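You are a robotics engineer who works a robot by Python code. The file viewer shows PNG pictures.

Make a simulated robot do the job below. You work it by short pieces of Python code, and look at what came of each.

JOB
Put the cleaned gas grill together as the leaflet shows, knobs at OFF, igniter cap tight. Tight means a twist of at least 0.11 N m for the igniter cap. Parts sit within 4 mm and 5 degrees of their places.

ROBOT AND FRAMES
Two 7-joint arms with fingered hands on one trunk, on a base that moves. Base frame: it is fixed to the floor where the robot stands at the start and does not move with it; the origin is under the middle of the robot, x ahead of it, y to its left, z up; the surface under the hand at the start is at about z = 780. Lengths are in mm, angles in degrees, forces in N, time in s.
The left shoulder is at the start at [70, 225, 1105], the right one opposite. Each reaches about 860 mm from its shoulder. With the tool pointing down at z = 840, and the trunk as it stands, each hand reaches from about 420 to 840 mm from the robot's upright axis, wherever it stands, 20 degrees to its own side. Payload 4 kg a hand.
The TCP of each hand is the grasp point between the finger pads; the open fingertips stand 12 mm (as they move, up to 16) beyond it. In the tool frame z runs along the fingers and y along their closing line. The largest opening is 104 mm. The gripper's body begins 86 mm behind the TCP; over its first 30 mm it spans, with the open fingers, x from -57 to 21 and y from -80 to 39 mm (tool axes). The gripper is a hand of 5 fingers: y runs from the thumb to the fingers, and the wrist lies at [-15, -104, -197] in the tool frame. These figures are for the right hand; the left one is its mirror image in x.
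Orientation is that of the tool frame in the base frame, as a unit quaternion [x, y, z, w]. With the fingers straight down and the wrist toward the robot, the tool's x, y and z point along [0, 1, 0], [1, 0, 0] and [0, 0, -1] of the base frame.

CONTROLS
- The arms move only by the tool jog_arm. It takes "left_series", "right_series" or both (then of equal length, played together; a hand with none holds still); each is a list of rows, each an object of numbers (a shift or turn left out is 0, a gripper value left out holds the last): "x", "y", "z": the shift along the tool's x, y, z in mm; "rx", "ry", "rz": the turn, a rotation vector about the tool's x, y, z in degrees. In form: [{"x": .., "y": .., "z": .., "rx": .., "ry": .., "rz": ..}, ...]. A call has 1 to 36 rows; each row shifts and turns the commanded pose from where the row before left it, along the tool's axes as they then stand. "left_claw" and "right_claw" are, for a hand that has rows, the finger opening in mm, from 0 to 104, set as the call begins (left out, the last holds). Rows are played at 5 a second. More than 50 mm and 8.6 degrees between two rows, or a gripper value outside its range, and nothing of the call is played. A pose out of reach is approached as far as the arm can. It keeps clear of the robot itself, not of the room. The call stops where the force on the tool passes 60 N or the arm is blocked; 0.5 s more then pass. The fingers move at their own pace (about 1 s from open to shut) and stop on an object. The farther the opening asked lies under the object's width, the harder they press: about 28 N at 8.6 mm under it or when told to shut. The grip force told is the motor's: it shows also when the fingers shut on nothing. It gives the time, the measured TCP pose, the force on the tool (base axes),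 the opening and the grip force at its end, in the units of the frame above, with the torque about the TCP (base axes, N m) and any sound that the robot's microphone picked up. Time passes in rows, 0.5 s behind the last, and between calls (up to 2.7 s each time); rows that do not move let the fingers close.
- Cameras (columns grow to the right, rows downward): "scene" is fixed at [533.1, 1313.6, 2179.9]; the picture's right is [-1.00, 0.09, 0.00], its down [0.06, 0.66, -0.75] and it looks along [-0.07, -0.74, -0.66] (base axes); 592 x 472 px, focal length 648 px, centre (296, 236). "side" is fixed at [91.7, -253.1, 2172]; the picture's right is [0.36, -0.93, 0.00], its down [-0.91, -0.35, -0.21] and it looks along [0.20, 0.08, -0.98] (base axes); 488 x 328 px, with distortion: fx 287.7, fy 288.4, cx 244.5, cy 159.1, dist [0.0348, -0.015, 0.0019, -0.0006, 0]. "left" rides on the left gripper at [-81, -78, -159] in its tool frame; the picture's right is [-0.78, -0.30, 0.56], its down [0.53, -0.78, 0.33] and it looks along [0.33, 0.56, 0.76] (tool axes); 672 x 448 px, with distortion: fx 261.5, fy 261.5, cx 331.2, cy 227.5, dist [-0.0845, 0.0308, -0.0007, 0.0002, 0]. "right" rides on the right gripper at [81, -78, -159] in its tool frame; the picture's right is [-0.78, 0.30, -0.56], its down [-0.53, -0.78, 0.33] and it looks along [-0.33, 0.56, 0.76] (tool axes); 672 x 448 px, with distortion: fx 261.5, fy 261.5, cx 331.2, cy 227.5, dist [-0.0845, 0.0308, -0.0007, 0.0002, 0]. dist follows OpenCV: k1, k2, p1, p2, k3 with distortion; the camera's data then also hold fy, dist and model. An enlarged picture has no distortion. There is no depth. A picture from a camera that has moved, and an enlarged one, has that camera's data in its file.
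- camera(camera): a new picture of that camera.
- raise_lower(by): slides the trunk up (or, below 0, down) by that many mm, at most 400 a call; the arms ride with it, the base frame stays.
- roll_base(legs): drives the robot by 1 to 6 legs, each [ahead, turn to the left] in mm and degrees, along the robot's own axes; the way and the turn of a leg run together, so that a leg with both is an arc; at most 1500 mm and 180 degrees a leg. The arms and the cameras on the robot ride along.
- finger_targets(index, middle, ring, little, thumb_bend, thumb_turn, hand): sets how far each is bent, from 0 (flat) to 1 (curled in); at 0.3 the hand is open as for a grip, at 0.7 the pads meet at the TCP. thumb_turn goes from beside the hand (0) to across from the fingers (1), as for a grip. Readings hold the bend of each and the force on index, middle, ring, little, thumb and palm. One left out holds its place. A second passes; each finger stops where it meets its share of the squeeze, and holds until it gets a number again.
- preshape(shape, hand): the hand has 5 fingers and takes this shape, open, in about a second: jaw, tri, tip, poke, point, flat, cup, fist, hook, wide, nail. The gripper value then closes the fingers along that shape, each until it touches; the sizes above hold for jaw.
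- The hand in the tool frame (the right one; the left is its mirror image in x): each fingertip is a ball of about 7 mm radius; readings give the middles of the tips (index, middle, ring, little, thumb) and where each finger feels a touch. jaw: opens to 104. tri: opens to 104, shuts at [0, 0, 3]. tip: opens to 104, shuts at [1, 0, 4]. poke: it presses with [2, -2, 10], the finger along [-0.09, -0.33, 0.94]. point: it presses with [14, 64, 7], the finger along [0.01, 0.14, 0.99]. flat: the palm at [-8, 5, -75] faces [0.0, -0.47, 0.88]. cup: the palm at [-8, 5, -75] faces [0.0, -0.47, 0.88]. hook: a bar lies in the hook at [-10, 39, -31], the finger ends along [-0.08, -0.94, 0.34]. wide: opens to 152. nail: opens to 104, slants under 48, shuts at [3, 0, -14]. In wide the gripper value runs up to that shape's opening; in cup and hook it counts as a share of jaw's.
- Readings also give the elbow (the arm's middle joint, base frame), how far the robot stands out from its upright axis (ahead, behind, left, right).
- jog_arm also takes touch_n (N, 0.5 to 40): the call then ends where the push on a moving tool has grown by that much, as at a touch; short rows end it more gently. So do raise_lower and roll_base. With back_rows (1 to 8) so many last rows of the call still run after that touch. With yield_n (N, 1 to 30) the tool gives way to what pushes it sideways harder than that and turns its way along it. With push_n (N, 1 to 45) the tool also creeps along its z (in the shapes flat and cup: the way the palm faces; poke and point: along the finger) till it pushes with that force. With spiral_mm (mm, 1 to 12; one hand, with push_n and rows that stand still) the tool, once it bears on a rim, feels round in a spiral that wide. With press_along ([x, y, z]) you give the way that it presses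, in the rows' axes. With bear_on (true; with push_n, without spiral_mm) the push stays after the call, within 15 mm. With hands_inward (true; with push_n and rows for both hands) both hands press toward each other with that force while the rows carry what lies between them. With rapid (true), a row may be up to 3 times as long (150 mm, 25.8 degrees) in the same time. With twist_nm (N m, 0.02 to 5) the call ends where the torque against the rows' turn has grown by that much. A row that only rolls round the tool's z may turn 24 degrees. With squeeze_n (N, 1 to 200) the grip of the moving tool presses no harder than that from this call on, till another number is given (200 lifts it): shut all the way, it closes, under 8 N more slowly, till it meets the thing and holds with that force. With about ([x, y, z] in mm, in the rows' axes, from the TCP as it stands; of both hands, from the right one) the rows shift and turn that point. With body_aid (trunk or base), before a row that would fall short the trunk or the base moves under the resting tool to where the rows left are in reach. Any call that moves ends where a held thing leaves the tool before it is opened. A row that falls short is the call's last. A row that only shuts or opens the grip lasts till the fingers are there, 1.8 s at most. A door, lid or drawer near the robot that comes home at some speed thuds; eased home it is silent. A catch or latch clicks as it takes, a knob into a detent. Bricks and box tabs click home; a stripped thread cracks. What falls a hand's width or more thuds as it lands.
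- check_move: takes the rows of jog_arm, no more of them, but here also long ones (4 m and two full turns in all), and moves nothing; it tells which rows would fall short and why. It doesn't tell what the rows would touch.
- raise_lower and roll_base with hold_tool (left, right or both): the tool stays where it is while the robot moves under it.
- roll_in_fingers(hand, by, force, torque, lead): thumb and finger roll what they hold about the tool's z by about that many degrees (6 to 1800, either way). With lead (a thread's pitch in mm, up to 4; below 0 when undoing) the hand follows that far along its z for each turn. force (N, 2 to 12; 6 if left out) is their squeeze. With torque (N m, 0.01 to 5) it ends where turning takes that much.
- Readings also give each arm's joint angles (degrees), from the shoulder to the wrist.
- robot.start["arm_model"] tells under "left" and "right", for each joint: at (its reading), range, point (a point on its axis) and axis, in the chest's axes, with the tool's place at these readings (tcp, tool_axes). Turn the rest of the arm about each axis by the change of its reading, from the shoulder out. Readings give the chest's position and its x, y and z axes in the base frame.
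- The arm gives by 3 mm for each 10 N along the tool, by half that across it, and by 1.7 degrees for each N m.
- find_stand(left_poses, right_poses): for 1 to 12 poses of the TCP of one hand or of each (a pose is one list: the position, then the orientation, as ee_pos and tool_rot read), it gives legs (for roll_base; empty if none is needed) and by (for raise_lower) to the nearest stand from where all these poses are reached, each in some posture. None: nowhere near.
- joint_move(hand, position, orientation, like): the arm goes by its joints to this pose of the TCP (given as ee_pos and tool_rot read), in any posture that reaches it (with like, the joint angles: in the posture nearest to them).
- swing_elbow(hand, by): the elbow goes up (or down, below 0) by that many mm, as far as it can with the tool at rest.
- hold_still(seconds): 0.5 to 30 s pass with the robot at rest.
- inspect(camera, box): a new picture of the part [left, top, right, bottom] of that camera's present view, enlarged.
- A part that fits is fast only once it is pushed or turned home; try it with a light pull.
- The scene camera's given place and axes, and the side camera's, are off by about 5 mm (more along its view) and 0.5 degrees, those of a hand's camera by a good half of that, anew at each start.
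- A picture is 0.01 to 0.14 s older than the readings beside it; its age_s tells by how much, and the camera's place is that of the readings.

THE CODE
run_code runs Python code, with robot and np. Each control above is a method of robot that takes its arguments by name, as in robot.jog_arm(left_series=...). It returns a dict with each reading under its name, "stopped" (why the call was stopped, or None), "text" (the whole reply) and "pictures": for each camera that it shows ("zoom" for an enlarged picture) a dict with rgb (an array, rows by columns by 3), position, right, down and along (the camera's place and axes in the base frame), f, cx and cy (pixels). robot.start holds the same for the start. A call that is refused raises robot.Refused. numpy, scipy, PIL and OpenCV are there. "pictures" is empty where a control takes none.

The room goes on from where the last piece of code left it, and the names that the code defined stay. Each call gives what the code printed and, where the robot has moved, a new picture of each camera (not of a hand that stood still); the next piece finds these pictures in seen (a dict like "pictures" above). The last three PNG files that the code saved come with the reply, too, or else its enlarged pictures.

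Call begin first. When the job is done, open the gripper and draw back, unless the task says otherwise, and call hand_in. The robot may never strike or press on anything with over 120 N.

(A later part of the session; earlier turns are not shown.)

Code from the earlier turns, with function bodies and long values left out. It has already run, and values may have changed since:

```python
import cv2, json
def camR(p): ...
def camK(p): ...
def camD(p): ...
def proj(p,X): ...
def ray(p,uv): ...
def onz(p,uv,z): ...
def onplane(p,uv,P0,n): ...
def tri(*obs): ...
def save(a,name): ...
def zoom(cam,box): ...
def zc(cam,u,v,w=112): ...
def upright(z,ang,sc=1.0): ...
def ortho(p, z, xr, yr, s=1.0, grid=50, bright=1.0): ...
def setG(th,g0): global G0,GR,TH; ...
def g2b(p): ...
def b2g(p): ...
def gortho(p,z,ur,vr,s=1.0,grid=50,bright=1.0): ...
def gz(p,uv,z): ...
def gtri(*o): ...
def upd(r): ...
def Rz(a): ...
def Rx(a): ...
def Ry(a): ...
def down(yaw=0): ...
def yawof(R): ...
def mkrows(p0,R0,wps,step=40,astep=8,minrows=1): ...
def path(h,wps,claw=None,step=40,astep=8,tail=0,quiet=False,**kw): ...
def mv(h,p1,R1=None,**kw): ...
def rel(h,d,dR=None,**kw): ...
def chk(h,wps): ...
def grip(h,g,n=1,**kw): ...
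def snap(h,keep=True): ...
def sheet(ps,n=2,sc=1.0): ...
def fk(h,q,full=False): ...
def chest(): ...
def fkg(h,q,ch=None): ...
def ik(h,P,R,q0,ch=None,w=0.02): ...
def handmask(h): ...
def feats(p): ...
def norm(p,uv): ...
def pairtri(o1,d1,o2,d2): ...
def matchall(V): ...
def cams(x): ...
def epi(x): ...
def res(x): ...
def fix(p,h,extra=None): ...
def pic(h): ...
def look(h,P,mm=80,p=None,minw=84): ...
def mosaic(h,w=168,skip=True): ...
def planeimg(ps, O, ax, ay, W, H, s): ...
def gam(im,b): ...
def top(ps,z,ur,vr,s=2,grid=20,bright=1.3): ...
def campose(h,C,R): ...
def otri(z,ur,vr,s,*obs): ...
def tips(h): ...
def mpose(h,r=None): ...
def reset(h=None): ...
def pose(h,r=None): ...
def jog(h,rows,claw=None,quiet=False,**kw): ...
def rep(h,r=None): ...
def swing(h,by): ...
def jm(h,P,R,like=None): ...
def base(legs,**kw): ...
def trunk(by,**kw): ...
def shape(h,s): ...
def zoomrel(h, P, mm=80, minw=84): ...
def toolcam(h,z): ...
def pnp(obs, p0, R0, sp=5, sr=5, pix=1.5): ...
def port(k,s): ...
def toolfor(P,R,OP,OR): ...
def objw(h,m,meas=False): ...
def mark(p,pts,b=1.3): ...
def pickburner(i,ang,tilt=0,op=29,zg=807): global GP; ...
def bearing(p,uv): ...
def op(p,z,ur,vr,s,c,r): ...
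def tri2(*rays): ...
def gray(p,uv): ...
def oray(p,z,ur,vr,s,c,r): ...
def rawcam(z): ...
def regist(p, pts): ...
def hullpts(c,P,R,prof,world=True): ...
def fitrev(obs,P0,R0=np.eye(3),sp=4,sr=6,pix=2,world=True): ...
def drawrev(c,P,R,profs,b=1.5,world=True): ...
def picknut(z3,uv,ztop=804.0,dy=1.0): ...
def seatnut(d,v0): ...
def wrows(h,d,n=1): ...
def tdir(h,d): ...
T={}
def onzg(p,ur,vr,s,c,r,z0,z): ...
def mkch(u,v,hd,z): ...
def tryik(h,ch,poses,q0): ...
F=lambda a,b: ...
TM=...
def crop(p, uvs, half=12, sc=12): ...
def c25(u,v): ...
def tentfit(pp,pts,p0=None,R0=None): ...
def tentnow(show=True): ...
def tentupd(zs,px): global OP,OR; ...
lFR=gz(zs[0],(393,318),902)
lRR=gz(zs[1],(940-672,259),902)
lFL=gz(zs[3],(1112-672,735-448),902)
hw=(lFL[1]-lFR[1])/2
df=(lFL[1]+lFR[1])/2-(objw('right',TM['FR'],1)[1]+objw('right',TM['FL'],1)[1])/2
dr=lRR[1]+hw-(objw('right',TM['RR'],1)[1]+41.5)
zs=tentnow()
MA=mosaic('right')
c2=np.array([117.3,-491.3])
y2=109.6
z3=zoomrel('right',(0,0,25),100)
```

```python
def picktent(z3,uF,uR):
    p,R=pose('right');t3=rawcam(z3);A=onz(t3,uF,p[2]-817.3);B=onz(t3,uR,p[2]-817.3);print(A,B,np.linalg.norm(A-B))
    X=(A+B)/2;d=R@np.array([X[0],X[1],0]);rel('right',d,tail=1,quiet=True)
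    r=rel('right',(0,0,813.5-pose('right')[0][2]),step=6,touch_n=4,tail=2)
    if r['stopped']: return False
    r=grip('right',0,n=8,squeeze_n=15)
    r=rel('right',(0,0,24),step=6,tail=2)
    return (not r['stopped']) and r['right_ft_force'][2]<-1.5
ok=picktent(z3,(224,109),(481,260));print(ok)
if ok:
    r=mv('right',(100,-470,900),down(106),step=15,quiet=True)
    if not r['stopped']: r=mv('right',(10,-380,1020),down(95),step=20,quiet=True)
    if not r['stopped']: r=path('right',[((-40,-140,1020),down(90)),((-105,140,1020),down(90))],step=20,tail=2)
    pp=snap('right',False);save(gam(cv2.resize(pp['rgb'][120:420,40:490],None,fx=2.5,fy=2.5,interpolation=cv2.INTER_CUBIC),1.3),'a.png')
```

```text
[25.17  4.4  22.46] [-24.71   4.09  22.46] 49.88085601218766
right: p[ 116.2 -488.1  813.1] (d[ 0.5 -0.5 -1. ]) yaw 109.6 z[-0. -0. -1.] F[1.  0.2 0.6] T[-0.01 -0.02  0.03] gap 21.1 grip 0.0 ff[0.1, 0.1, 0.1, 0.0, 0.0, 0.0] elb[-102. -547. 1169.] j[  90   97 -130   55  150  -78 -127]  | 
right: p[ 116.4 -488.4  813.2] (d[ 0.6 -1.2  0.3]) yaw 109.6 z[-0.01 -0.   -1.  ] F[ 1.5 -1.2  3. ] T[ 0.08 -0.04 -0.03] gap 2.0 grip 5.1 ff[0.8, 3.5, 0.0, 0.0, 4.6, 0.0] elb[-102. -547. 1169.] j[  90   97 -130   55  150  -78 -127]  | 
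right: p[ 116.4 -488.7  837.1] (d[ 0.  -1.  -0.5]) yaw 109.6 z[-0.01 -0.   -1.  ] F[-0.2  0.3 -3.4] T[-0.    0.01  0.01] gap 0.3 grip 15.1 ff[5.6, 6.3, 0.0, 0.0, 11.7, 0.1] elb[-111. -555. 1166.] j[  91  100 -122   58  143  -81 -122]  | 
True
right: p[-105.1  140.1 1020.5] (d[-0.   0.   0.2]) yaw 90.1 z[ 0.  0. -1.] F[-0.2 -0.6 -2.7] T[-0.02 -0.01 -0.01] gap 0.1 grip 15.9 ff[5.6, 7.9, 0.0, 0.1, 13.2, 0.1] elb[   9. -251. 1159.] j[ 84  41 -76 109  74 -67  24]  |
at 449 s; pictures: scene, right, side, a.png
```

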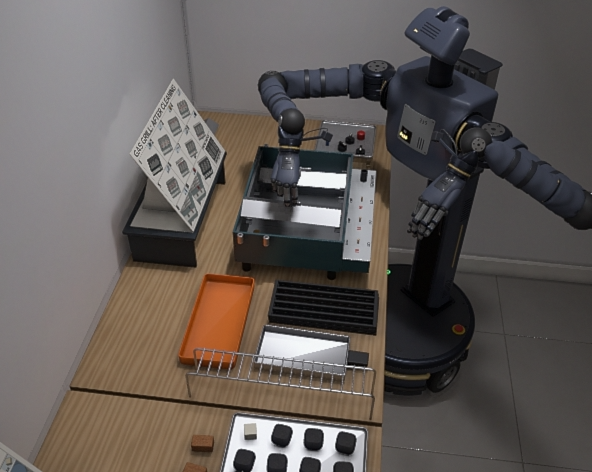

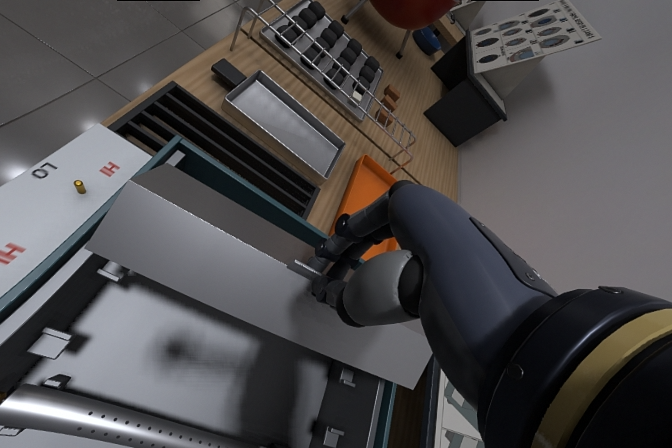

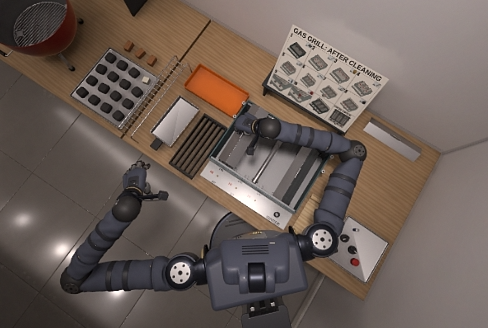

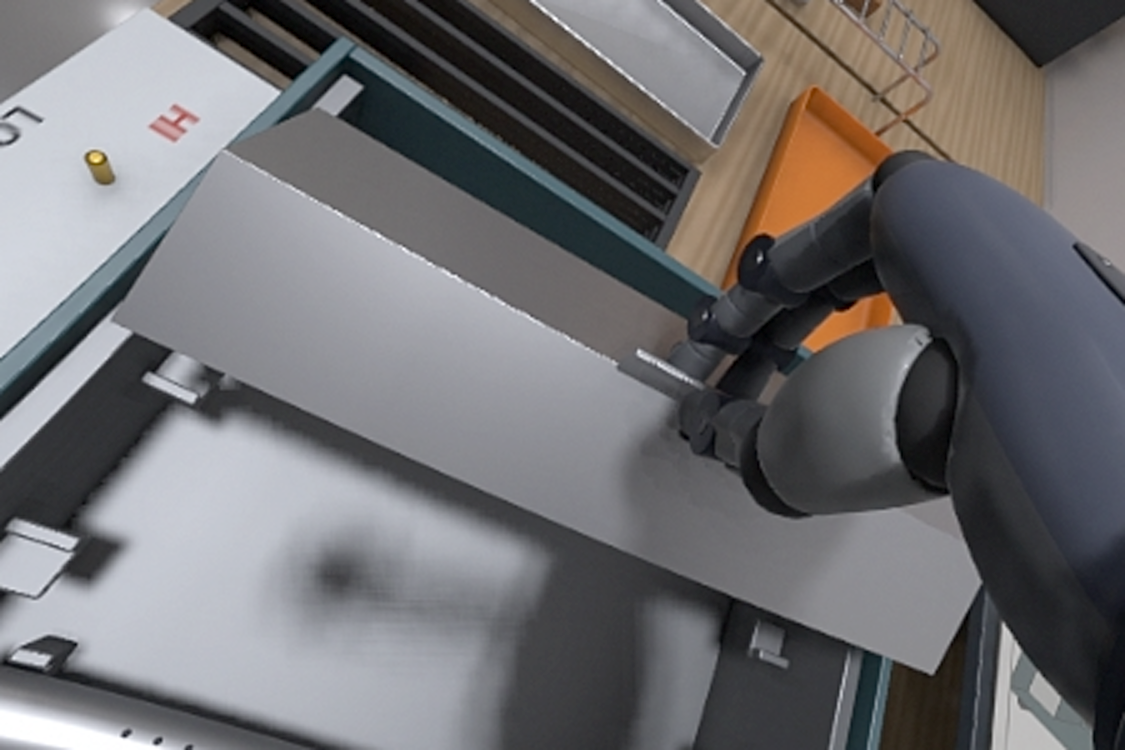

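```python
OP,OR=tentfit(pp,{'FR':(113,320),'FT':(225,150),'FL':(316,108),'RR':(935,674),'finF':(638,351)})
VT=141.0
P,R=toolfor((-104.7,VT,946),np.eye(3),OP,OR);print(P,yawof(R),R[:,2])
r=mv('right',P+[0,0,15],R,step=5,astep=1,tail=1,quiet=True)
r=mv('right',P,R,step=4,touch_n=4,tail=2)
zs=tentnow()
```

```text
pnp shift [-0.61 -0.7   5.08  4.19 -2.38 -1.25] rms px 0.39 sd [0.22 0.28 0.49 0.58 0.25 0.12]
[-103.7   138.83  985.02] 88.65995222260842 [-0.04  0.07 -1.  ]
right: p[-103.5  139.   984.4] (d[ 0.5  0.4 -1.3]) yaw 88.7 z[-0.04  0.07 -1.  ] F[-0.6 -0.4 -3. ] T[0.01 0.   0.01] gap 0.1 grip 15.2 ff[5.5, 8.0, 0.0, 0.1, 13.5, 0.0] elb[  11. -275. 1136.] j[ 78  44 -77 111  69 -59  26]  |
at 452 s; pictures: scene, right, side, a.png
```

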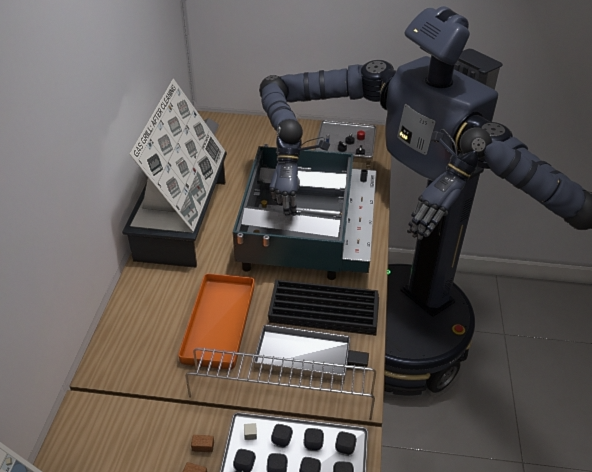

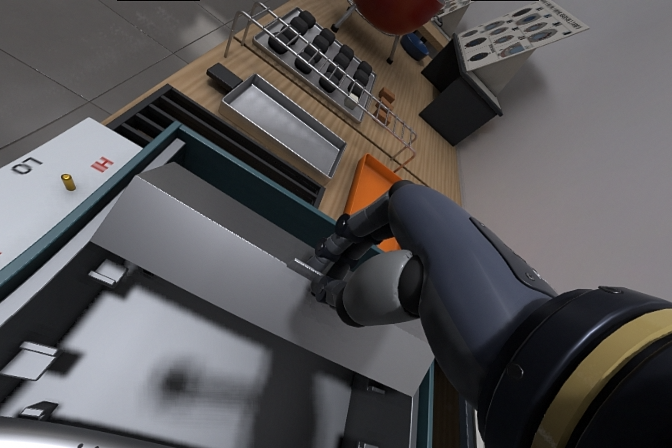

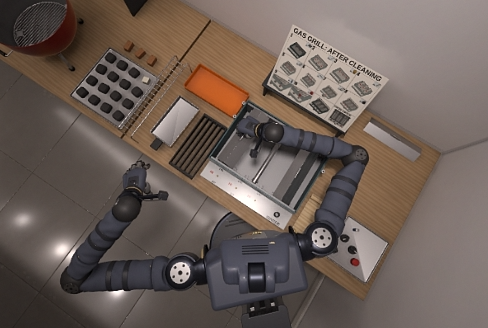

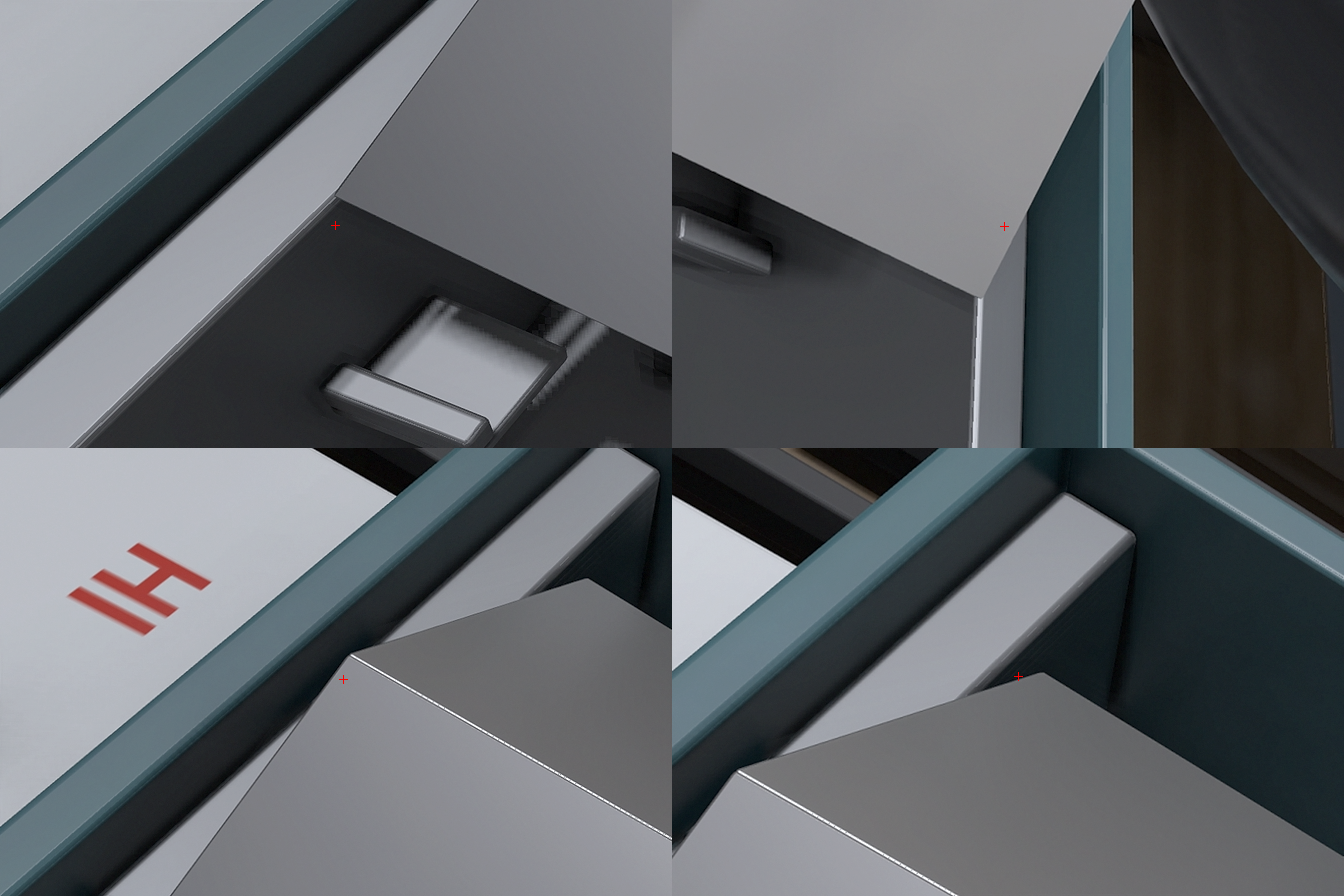

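```python
tentupd(zs,[(336,196),(982,297),(351,654),(1042,673)])
P,R=toolfor((-104.7,VT,944),np.eye(3),OP,OR);print(P,yawof(R),R[:,2])
r=mv('right',P,R,astep=0.5,tail=1)
r=mv('right',P-[0,0,37],R,step=2.5,touch_n=4,tail=2)
zs=tentnow()
```

```text
pnp shift [-0.08 -0.66  0.05 -0.   -0.66  2.44] rms px 3.07 sd [0.27 0.18 0.29 0.35 0.25 0.08]
FR [-247.09  105.11  945.11]
FL [-243.53  188.03  944.88]
RR [ 34.64  93.01 947.28]
RL [ 38.2  175.93 947.04]
[-103.37  139.46  983.11] 91.10868968688516 [-0.05  0.07 -1.  ]
right: p[-103.4  139.9  982.9] (d[ 0.   1.1 -0.4]) yaw 91.0 z[-0.05  0.07 -1.  ] F[-1.3  0.1 -2.5] T[-0.   -0.04 -0.01] gap 0.1 grip 15.1 ff[5.2, 8.4, 0.1, 0.0, 13.6, 0.1] elb[   6. -273. 1134.] j[ 78  44 -76 110  71 -58  23]  | 
right: p[-103.6  139.   946.6] (d[-0.7 -1.5  1.7]) yaw 91.1 z[-0.05  0.07 -1.  ] F[ 0.8 -0.3 -2.9] T[ 0.03 -0.    0.02] gap 0.2 grip 14.5 ff[4.6, 10.0, 0.0, 0.1, 14.6, 0.0] elb[   6. -277. 1117.] j[ 74  44 -78 110  68 -55  22]  |
at 458 s; pictures: scene, right, side, a.png
```

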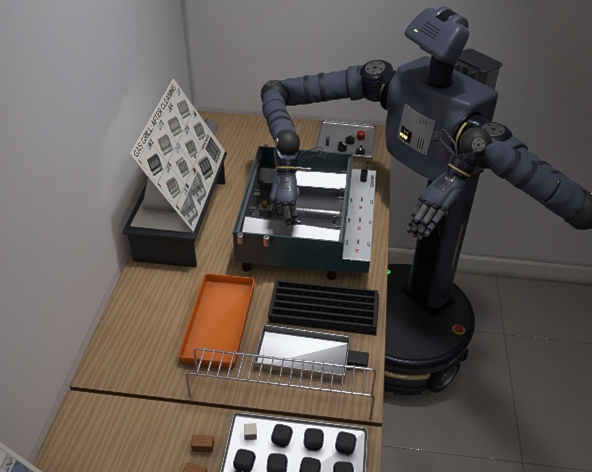

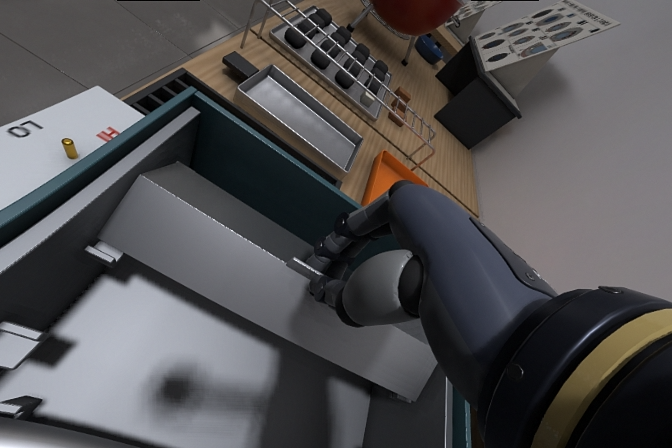

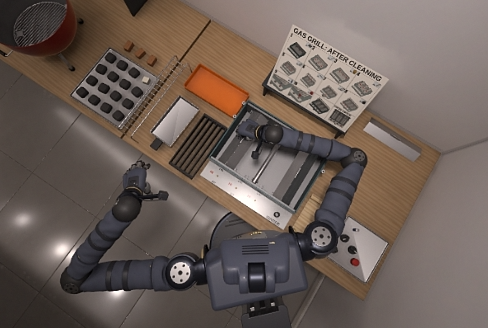

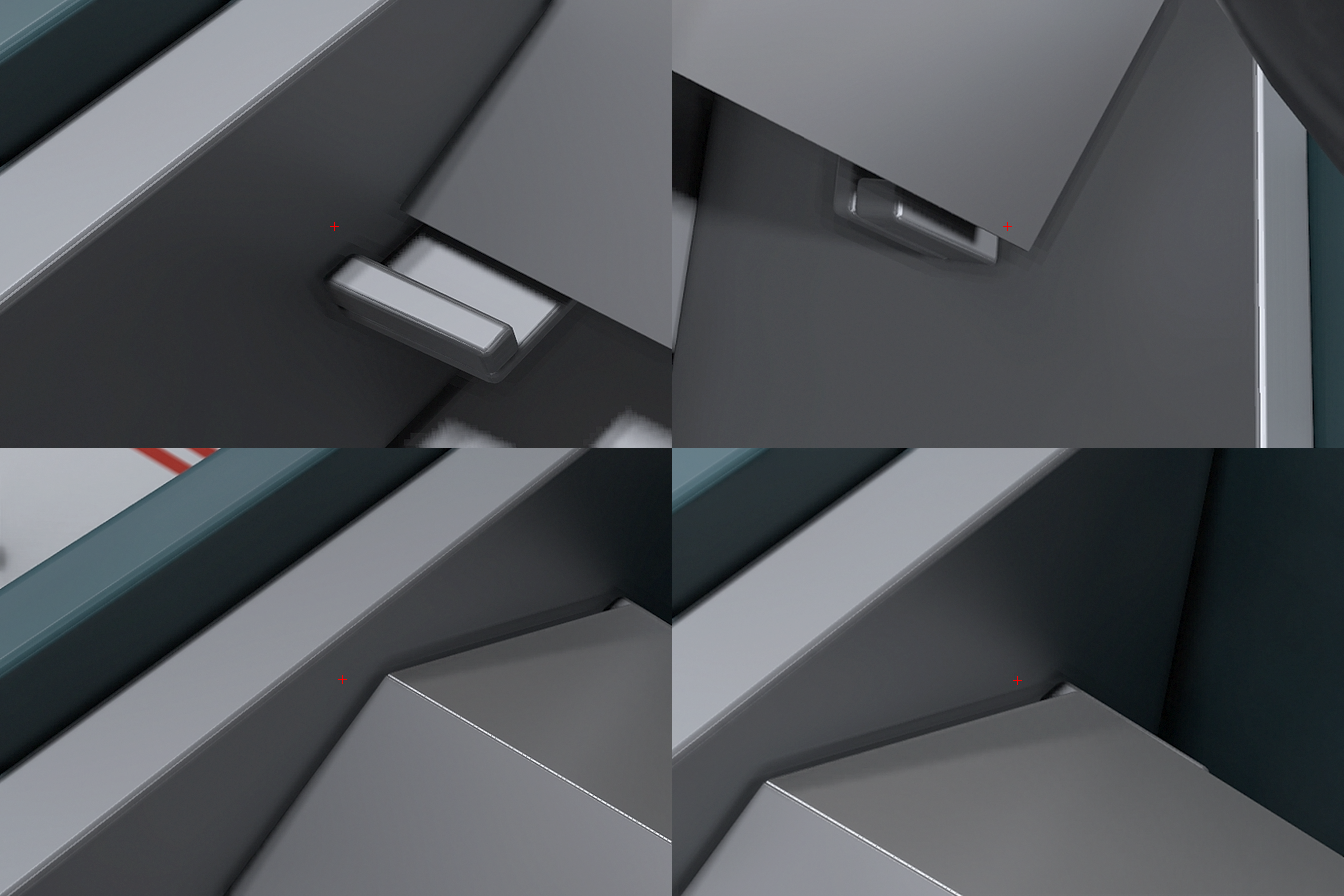

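```python
tentupd(zs,[(401,211),(1028,251),(389,675),(1075,692)])
def lipcorr(pFR,pRR,lag=1.0):
    lFR=gz(zs[0],pFR,902);lRR=gz(zs[1],(pRR[0]-672,pRR[1]),902);print(lFR,lRR)
    df=lFR[1]+45.95-(objw('right',TM['FR'],1)[1]+41.5);dr=lRR[1]+45.95-(objw('right',TM['RR'],1)[1]+41.5);print(df,dr)
    dz=objw('right',(141,0,0))[2]-objw('right',(-141,0,0))[2]
    return rel('right',(0,(df+dr)/2,0),Ry(np.degrees(dz/282))@Rz(lag*np.degrees((dr-df)/282)),astep=0.4,tail=1)
r=lipcorr((420,301),(945,233))
zs=tentnow()
```

```text
pnp shift [-0.24  0.5  -0.19 -1.32 -2.22  1.62] rms px 2.99 sd [0.3  0.19 0.29 0.35 0.27 0.08]
FR [-246.92  104.07  902.81]
FL [-244.29  187.01  904.63]
RR [ 34.77  94.93 912.44]
RL [ 37.4  177.87 914.25]
[-238.54   96.18  902.  ] [ 32.07  95.32 902.  ]
-1.7351415368851804 6.396036159355447
right: p[-103.5  141.3  946.7] (d[0.3 0.1 0.4]) yaw 92.6 z[-0.09  0.07 -0.99] F[ 0.2 -0.4 -3.2] T[ 0.   -0.07 -0.01] gap 0.1 grip 14.9 ff[5.3, 7.6, 0.0, 0.0, 12.9, 0.1] elb[   6. -280. 1112.] j[ 73  44 -77 108  72 -53  18]  |
at 459 s; pictures: scene, side, a.png
```

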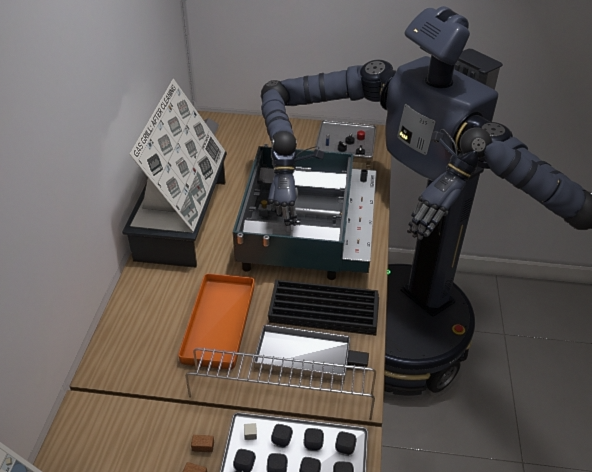

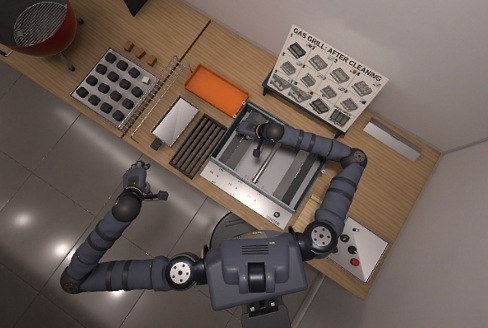

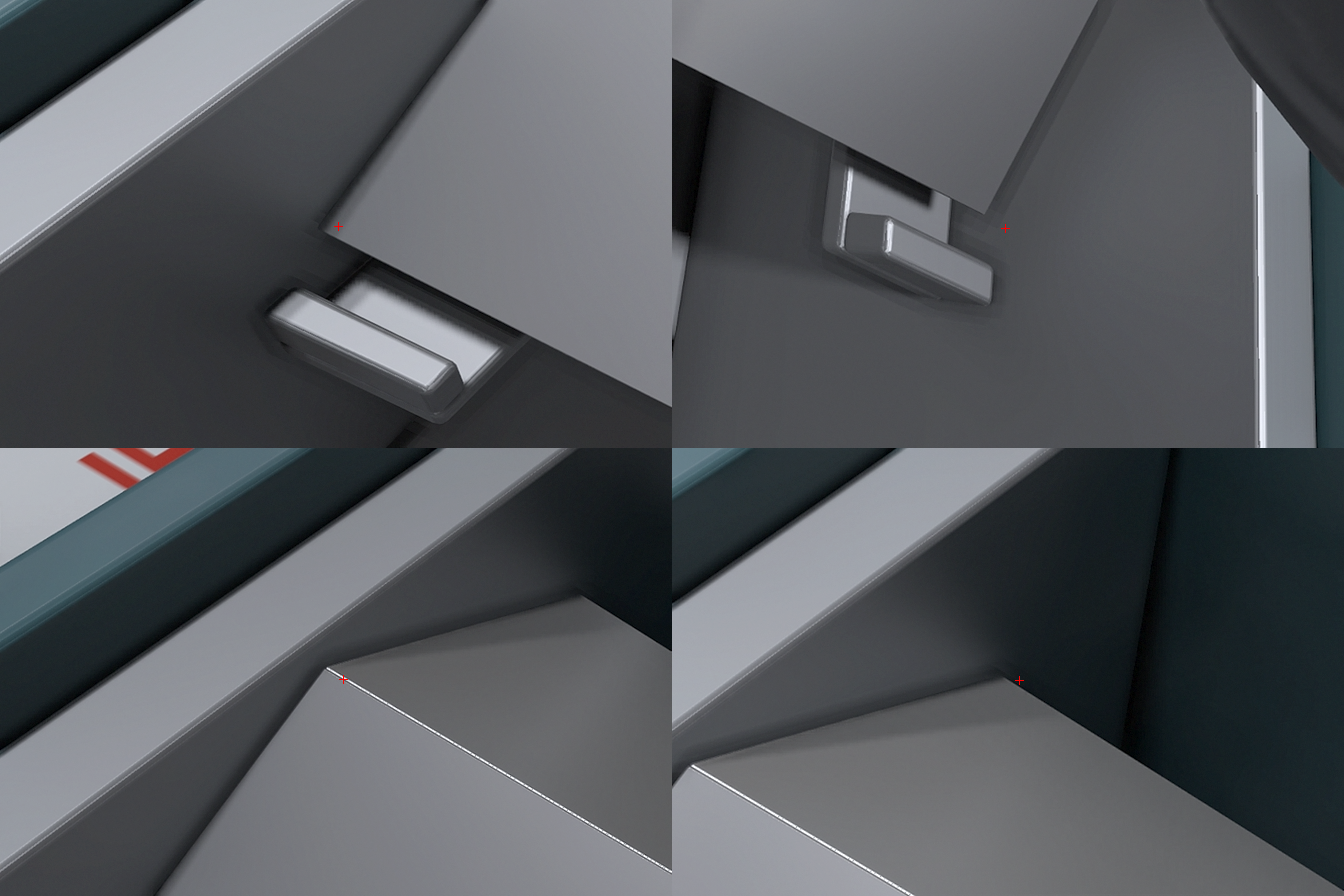

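```python
tentupd(zs,[(324,230),(985,214),(328,668),(1003,677)])
r=lipcorr((364,338),(938,260))
r=rel('right',(0.5,0,-21),step=2.5,touch_n=5,tail=2)
for k in('FR','FL','RR','RL'): print(k,objw('right',TM[k]))
zs=tentnow()
```

```text
pnp shift [ 0.46  0.2   0.41  0.3   0.77 -0.31] rms px 3.66 sd [0.28 0.18 0.28 0.33 0.26 0.08]
FR [-247.41  101.56  909.51]
FL [-247.67  184.54  910.97]
RR [ 34.56 102.52 905.73]
RL [ 34.3  185.5  907.19]
[-239.08   95.09  902.  ] [ 30.04  96.33 902.  ]
-2.1763949150249005 -2.0264354213522324
right: p[-103.5  139.2  947. ] (d[ 0.1 -0.1  1.3]) yaw 92.7 z[-0.08  0.07 -0.99] F[ 0.6  0.4 -3.3] T[-0.01 -0.04  0.01] gap 0.1 grip 14.1 ff[5.4, 7.7, 0.1, 0.1, 13.0, 0.1] elb[   6. -278. 1114.] j[ 73  45 -77 109  71 -53  18]  | 
right: p[-103.7  139.   933.3] (d[0. 0. 0.]) yaw 92.9 z[-0.09  0.08 -0.99] F[-0.6 -0.9 -2. ] T[-0.    0.01  0.  ] gap 0.1 grip 15.2 ff[5.4, 8.7, 0.1, 0.0, 14.5, 0.0] elb[   6. -281. 1109.] j[ 72  44 -78 108  70 -52  18] | STOP: stopped in row 9 (right hand): the force on the tool changed by as much as was asked; the commanded pose now lies on the row's line, as far along as the tool got | stopped in row 9 (right hand): the force on the tool changed by as much as was asked; the commanded pose now lies on the row's line, as far along as the tool got
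FR [-247.24   98.88  895.05]
FL [-247.85  181.85  896.97]
RR [ 34.74 101.   892.88]
RL [ 34.13 183.98 894.8 ]
at 462 s; pictures: scene, right, side, a.png
```

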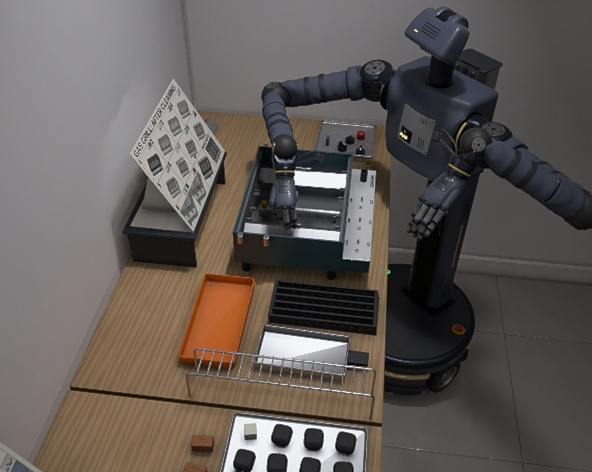

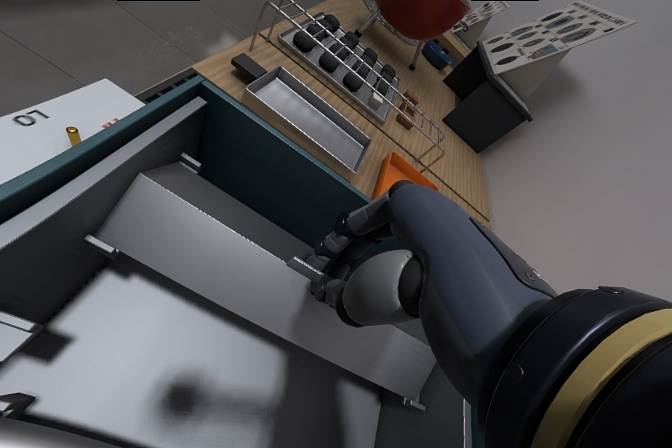

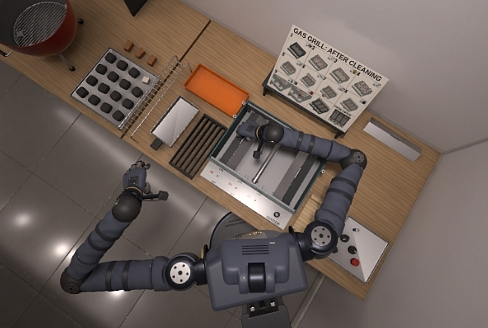

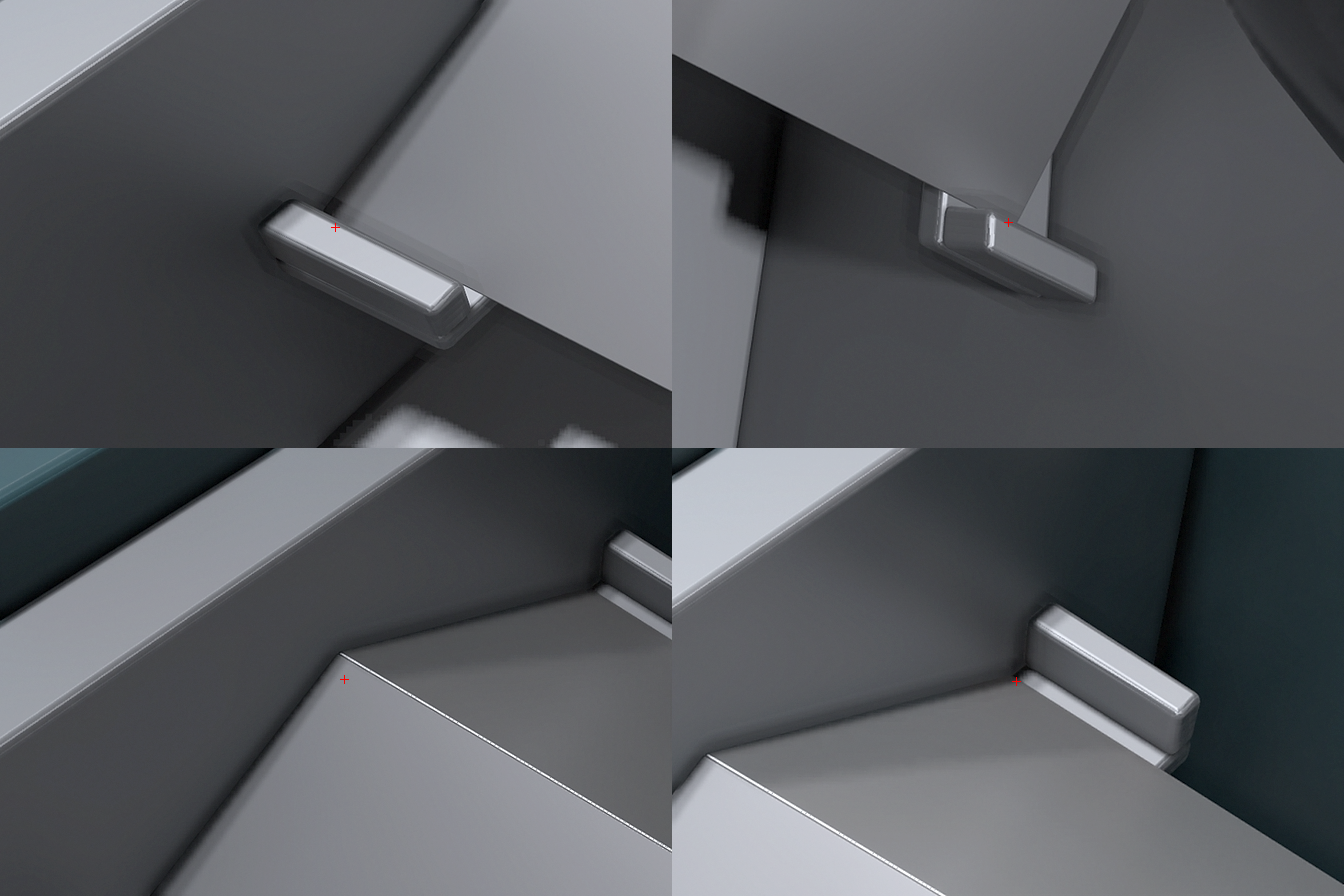

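```python
r=rel('right',(1.8,0,-0.5),step=1,tail=1,quiet=True)
r=rel('right',(0,0,-2.5),step=1,tail=2)
r=grip('right',22,n=3,quiet=True)
r=rel('right',(0,0,25),step=8,quiet=True)
r=mv('right',(-40,130,1070),down(80),step=25,tail=2)
MA=mosaic('right');save(top(MA,893,(-270,60),(50,230),3.2,20),'b.png');print(b2g(MA[0]['position']))
c3=np.array([335,-455.5]);y3=-1.9
r=chk('right',[((0,-330,1070),down(40)),((150,-450,1000),down(0)),((*c3,900),down(y3)),((*c3,813),down(y3))])
```

```text
right: p[-102.7  139.3  931.3] (d[-0.4  0.2  1.6]) yaw 92.8 z[-0.09  0.08 -0.99] F[ 0.2 -0.5  3.5] T[-0.03  0.   -0.02] gap 0.3 grip 15.1 ff[5.5, 9.0, 0.1, 0.0, 15.5, 0.0] elb[   4. -284. 1108.] j[ 71  45 -78 108  70 -52  18]  | 
right: p[ -40.6  130.3 1070. ] (d[-1.3  0.6  0.1]) yaw 79.9 z[ 0. -0. -1.] F[ 0.8 -0.1  0.8] T[ 0.01  0.01 -0.01] gap 21.9 grip 0.0 ff[0.0, 0.1, 0.0, 0.0, 0.1, 0.0] elb[  11. -268. 1182.] j[ 88  44 -73 103  77 -73  25]  | 
[-132.77   71.31 1230.44]
every row is in reach
right fingertips at the last pose, as now bent (base frame): [[739.0, -795.0, 812.0], [735.0, -813.0, 812.0], [706.0, -822.0, 871.0], [702.0, -832.0, 878.0], [702.0, -795.0, 813.0]]
at 470 s; pictures: scene, right, side, b.png
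```

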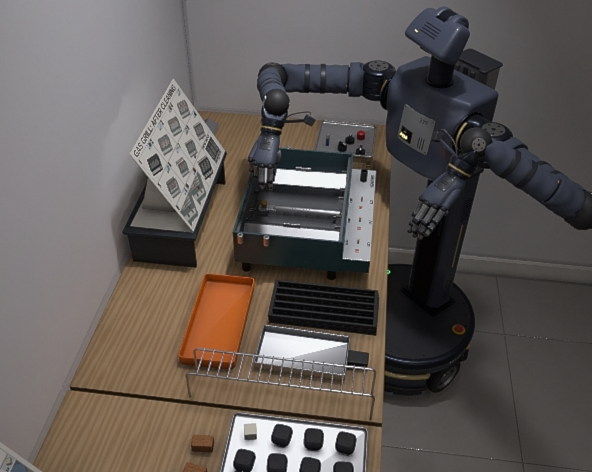

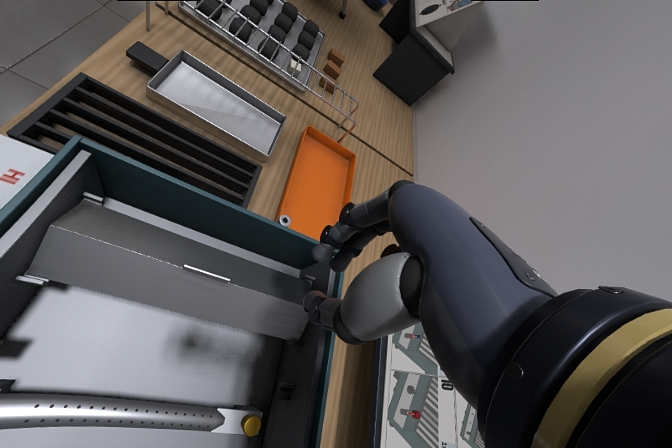

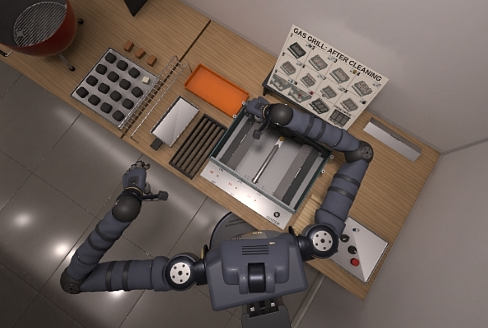

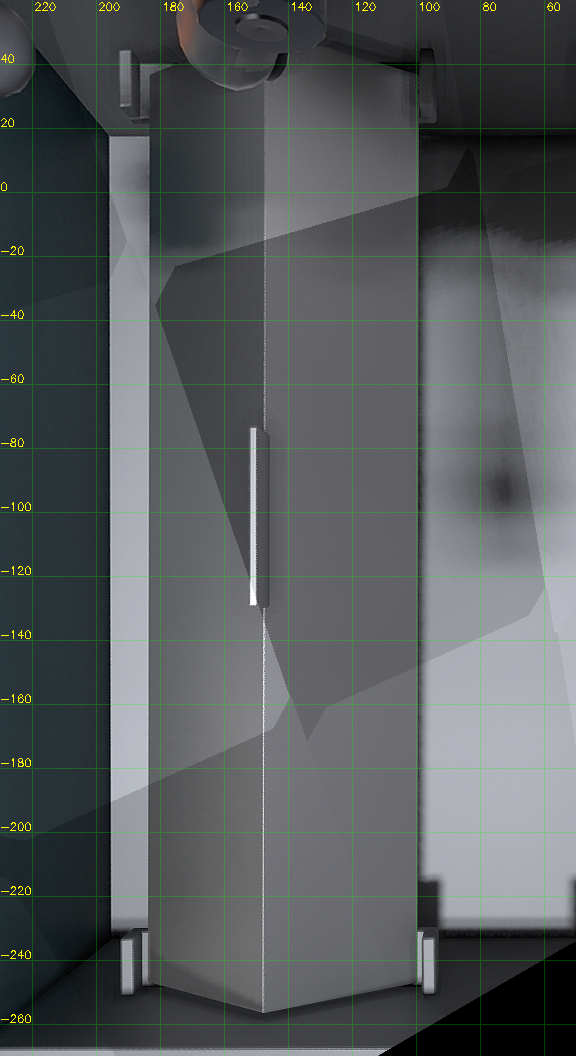

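```python
r=path('right',[((-20,-140,1070),down(60)),((20,-360,1070),down(30)),((150,-450,1000),down(0))],step=35)
r=mv('right',(*c3,900),down(y3),step=20,tail=2)
r=mv('right',(*c3,840),down(y3),step=15,tail=2,touch_n=5)
z3=zoomrel('right',(0,0,25),100);save(mark(z3,[T['3 finL']],1.5),'a.png')
```

```text
right: p[ 147.4 -450.8 1001.7] (d[-0.5 -0.1  0.3]) yaw -0.2 z[ 0.01 -0.   -1.  ] F[-0.1  0.4 -0.6] T[ 0.03 -0.05  0.01] gap 21.9 grip 0.1 ff[0.0, 0.0, 0.0, 0.0, 0.0, 0.0] elb[-230. -616. 1189.] j[ 87 123 -86 111  70 -61  38]  | 
right: p[ 336.3 -456.1  899.9] (d[ 1.  -0.4 -0. ]) yaw -1.9 z[-0.  0. -1.] F[1.1 0.5 0.1] T[-0.02  0.02 -0.04] gap 21.9 grip 0.1 ff[0.1, 0.1, 0.0, 0.0, 0.0, 0.1] elb[ -63. -512. 1174.] j[  82   89 -100   57   87  -40   21]  | 
right: p[ 335.1 -455.3  840. ] (d[ 0.1  0.3 -0. ]) yaw -1.9 z[-0.  0. -1.] F[-0.3 -0.1 -0.2] T[ 0.    0.   -0.01] gap 21.9 grip 0.0 ff[0.0, 0.0, 0.1, 0.0, 0.0, 0.1] elb[ -54. -496. 1162.] j[  73   85 -104   53   95  -29   21]  |
at 480 s; pictures: scene, right, side, a.png
```

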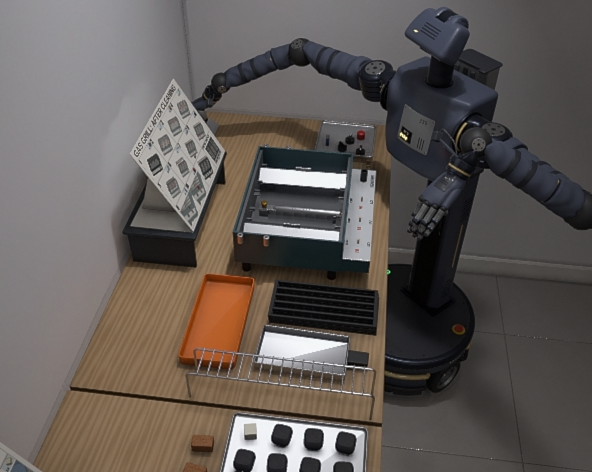

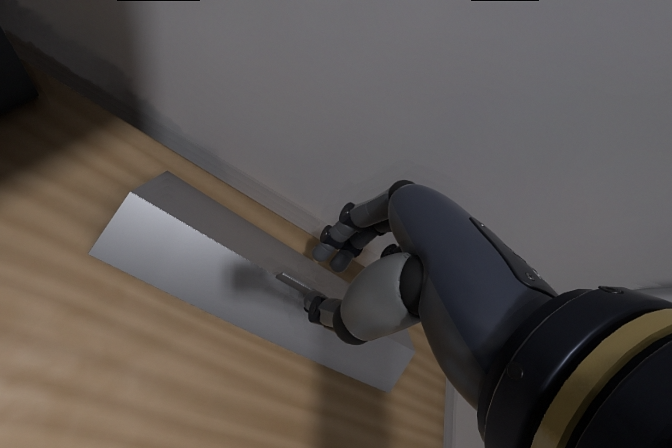

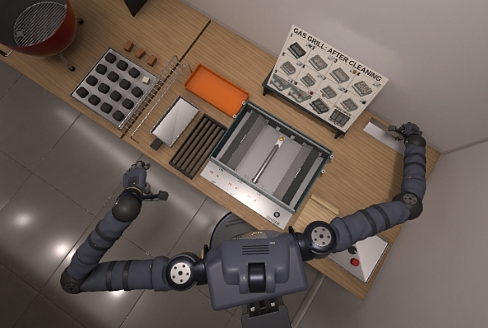

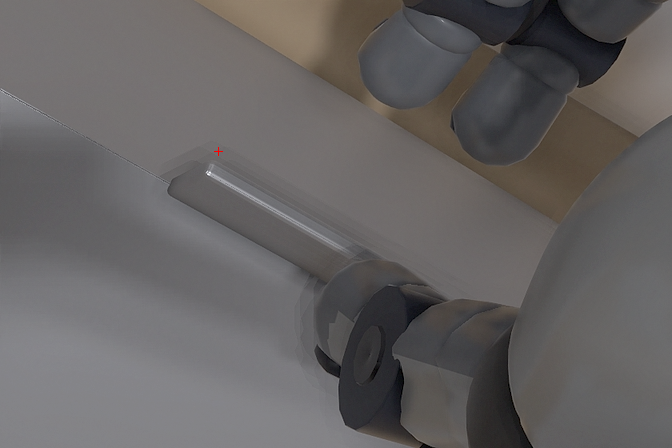

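```python
p,R=pose('right');t3=rawcam(z3);A=onz(t3,(211,169),p[2]-817.3);B=A+[-49.9,0,0];uB=proj(t3,B)[0]
ok=picktent(z3,(211,169),tuple(uB));print(ok)
if ok:
    r=mv('right',(290,-450,900),down(0),step=15,quiet=True)
    if not r['stopped']: r=mv('right',(150,-430,980),down(45),step=15,astep=3,quiet=True)
    if not r['stopped']: r=mv('right',(20,-350,1020),down(88),step=15,astep=3)
    if not r['stopped']: r=path('right',[((-30,-140,1020),down(90)),((-105,0,1020),down(90))],step=20,tail=2)
    pp=snap('right',False);save(gam(cv2.resize(pp['rgb'][120:420,40:490],None,fx=2.5,fy=2.5,interpolation=cv2.INTER_CUBIC),1.3),'a.png')
```

```text
[23.31 -2.62 22.7 ] [-26.59  -2.62  22.7 ] 49.899999999999984
right: p[ 332.5 -457.1  813.3] (d[-0.1 -0.6 -0.4]) yaw -1.9 z[ 0.  0. -1.] F[ 0.2 -0.2  0.4] T[-0.02  0.03  0.02] gap 21.9 grip 0.0 ff[0.0, 0.0, 0.0, 0.0, 0.0, 0.1] elb[ -49. -487. 1154.] j[  69   83 -105   50  100  -25   20]  | 
right: p[ 332.4 -456.8  813.4] (d[-0.2  0.8  0.2]) yaw -1.9 z[ 0.  0. -1.] F[-0.3  0.5  1.3] T[-0.02 -0.06  0.  ] gap 0.0 grip 15.5 ff[7.1, 8.9, 0.0, 0.0, 15.0, 0.0] elb[ -48. -488. 1151.] j[  69   83 -105   51   99  -25   20]  | 
right: p[ 332.5 -456.9  837.4] (d[ 0.3 -0.2 -0.1]) yaw -2.0 z[ 0.  0. -1.] F[ 0.3  0.4 -2.7] T[ 0.01 -0.03  0.01] gap 0.0 grip 15.4 ff[7.4, 7.0, 0.0, 0.1, 13.4, 0.0] elb[ -56. -494. 1162.] j[  72   85 -103   54   94  -29   22]  | 
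True
right: p[  20.  -349.4 1020. ] (d[-0.   0.9 -0.1]) yaw 88.1 z[-0. -0. -1.] F[ 1.  -0.3 -2. ] T[ 0.01 -0.04  0.01] gap 0.0 grip 15.1 ff[7.6, 6.4, 0.0, 0.0, 13.5, 0.0] elb[-230. -613. 1172.] j[ 93 123 -84 114 121 -76 -54]  | 
right: p[-104.6    0.4 1020.3] (d[0.2 0.2 0.2]) yaw 89.8 z[-0.  0. -1.] F[ 0.1  0.1 -2.8] T[0.   0.03 0.02] gap 0.0 grip 14.9 ff[7.6, 6.2, 0.0, 0.0, 13.4, 0.0] elb[  -2. -400. 1185.] j[ 88  67 -82 132  81 -61  23]  |
at 500 s; pictures: scene, right, side, a.png
```

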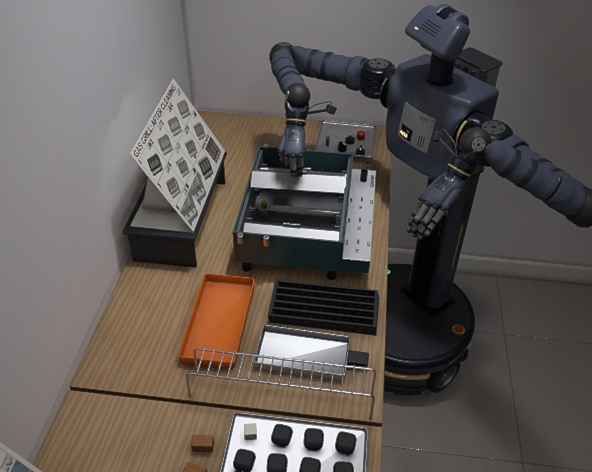

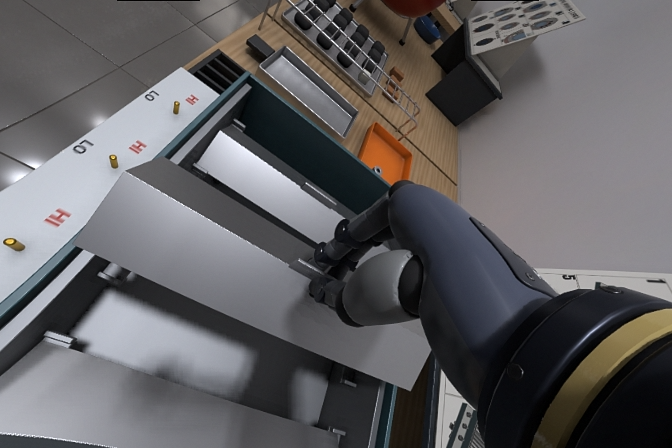

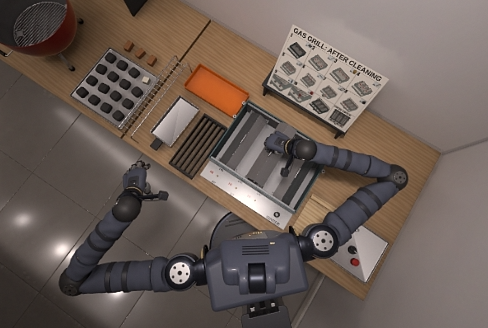

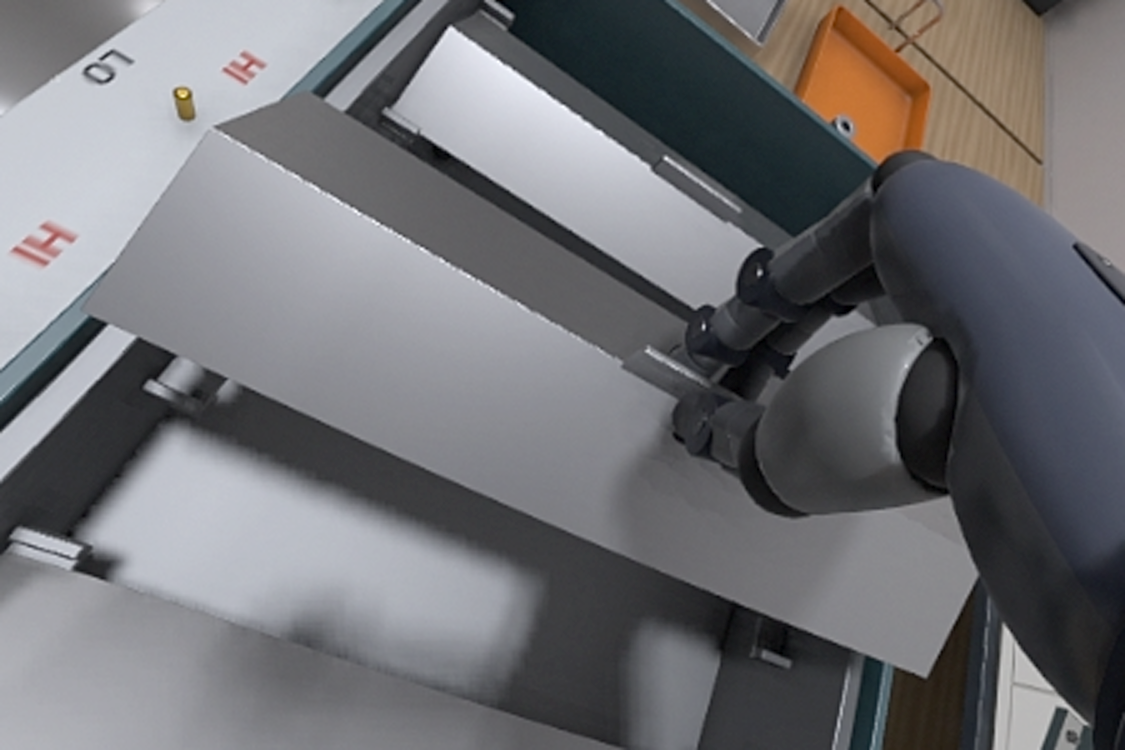

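```python
OP,OR=tentfit(pp,{'FR':(81,309),'FT':(214,129),'FL':(308,92),'RR':(928,678),'finF':(646,347)})
VT=0.3
P,R=toolfor((-104.5,VT,946),np.eye(3),OP,OR);print(P,yawof(R),R[:,2])
r=mv('right',P+[0,0,15],R,step=5,astep=1,tail=1,quiet=True)
r=mv('right',P,R,step=4,touch_n=4,tail=2)
zs=tentnow()
```

```text
pnp shift [ 1.43 -3.22  0.73  6.85  0.69 -1.48] rms px 0.31 sd [0.21 0.27 0.46 0.56 0.24 0.12]
[-103.46   -0.67  980.88] 88.55886430217913 [ 0.01  0.12 -0.99]
right: p[-103.4   -0.9  980.8] (d[ 0.1 -0.5 -0.2]) yaw 88.5 z[ 0.01  0.12 -0.99] F[ 0.2  0.2 -3.3] T[0.01 0.02 0.  ] gap 0.0 grip 15.0 ff[7.4, 6.2, 0.1, 0.0, 13.7, 0.0] elb[ -17. -429. 1170.] j[ 80  72 -84 135  66 -49  27]  |
at 503 s; pictures: scene, right, side, a.png
```

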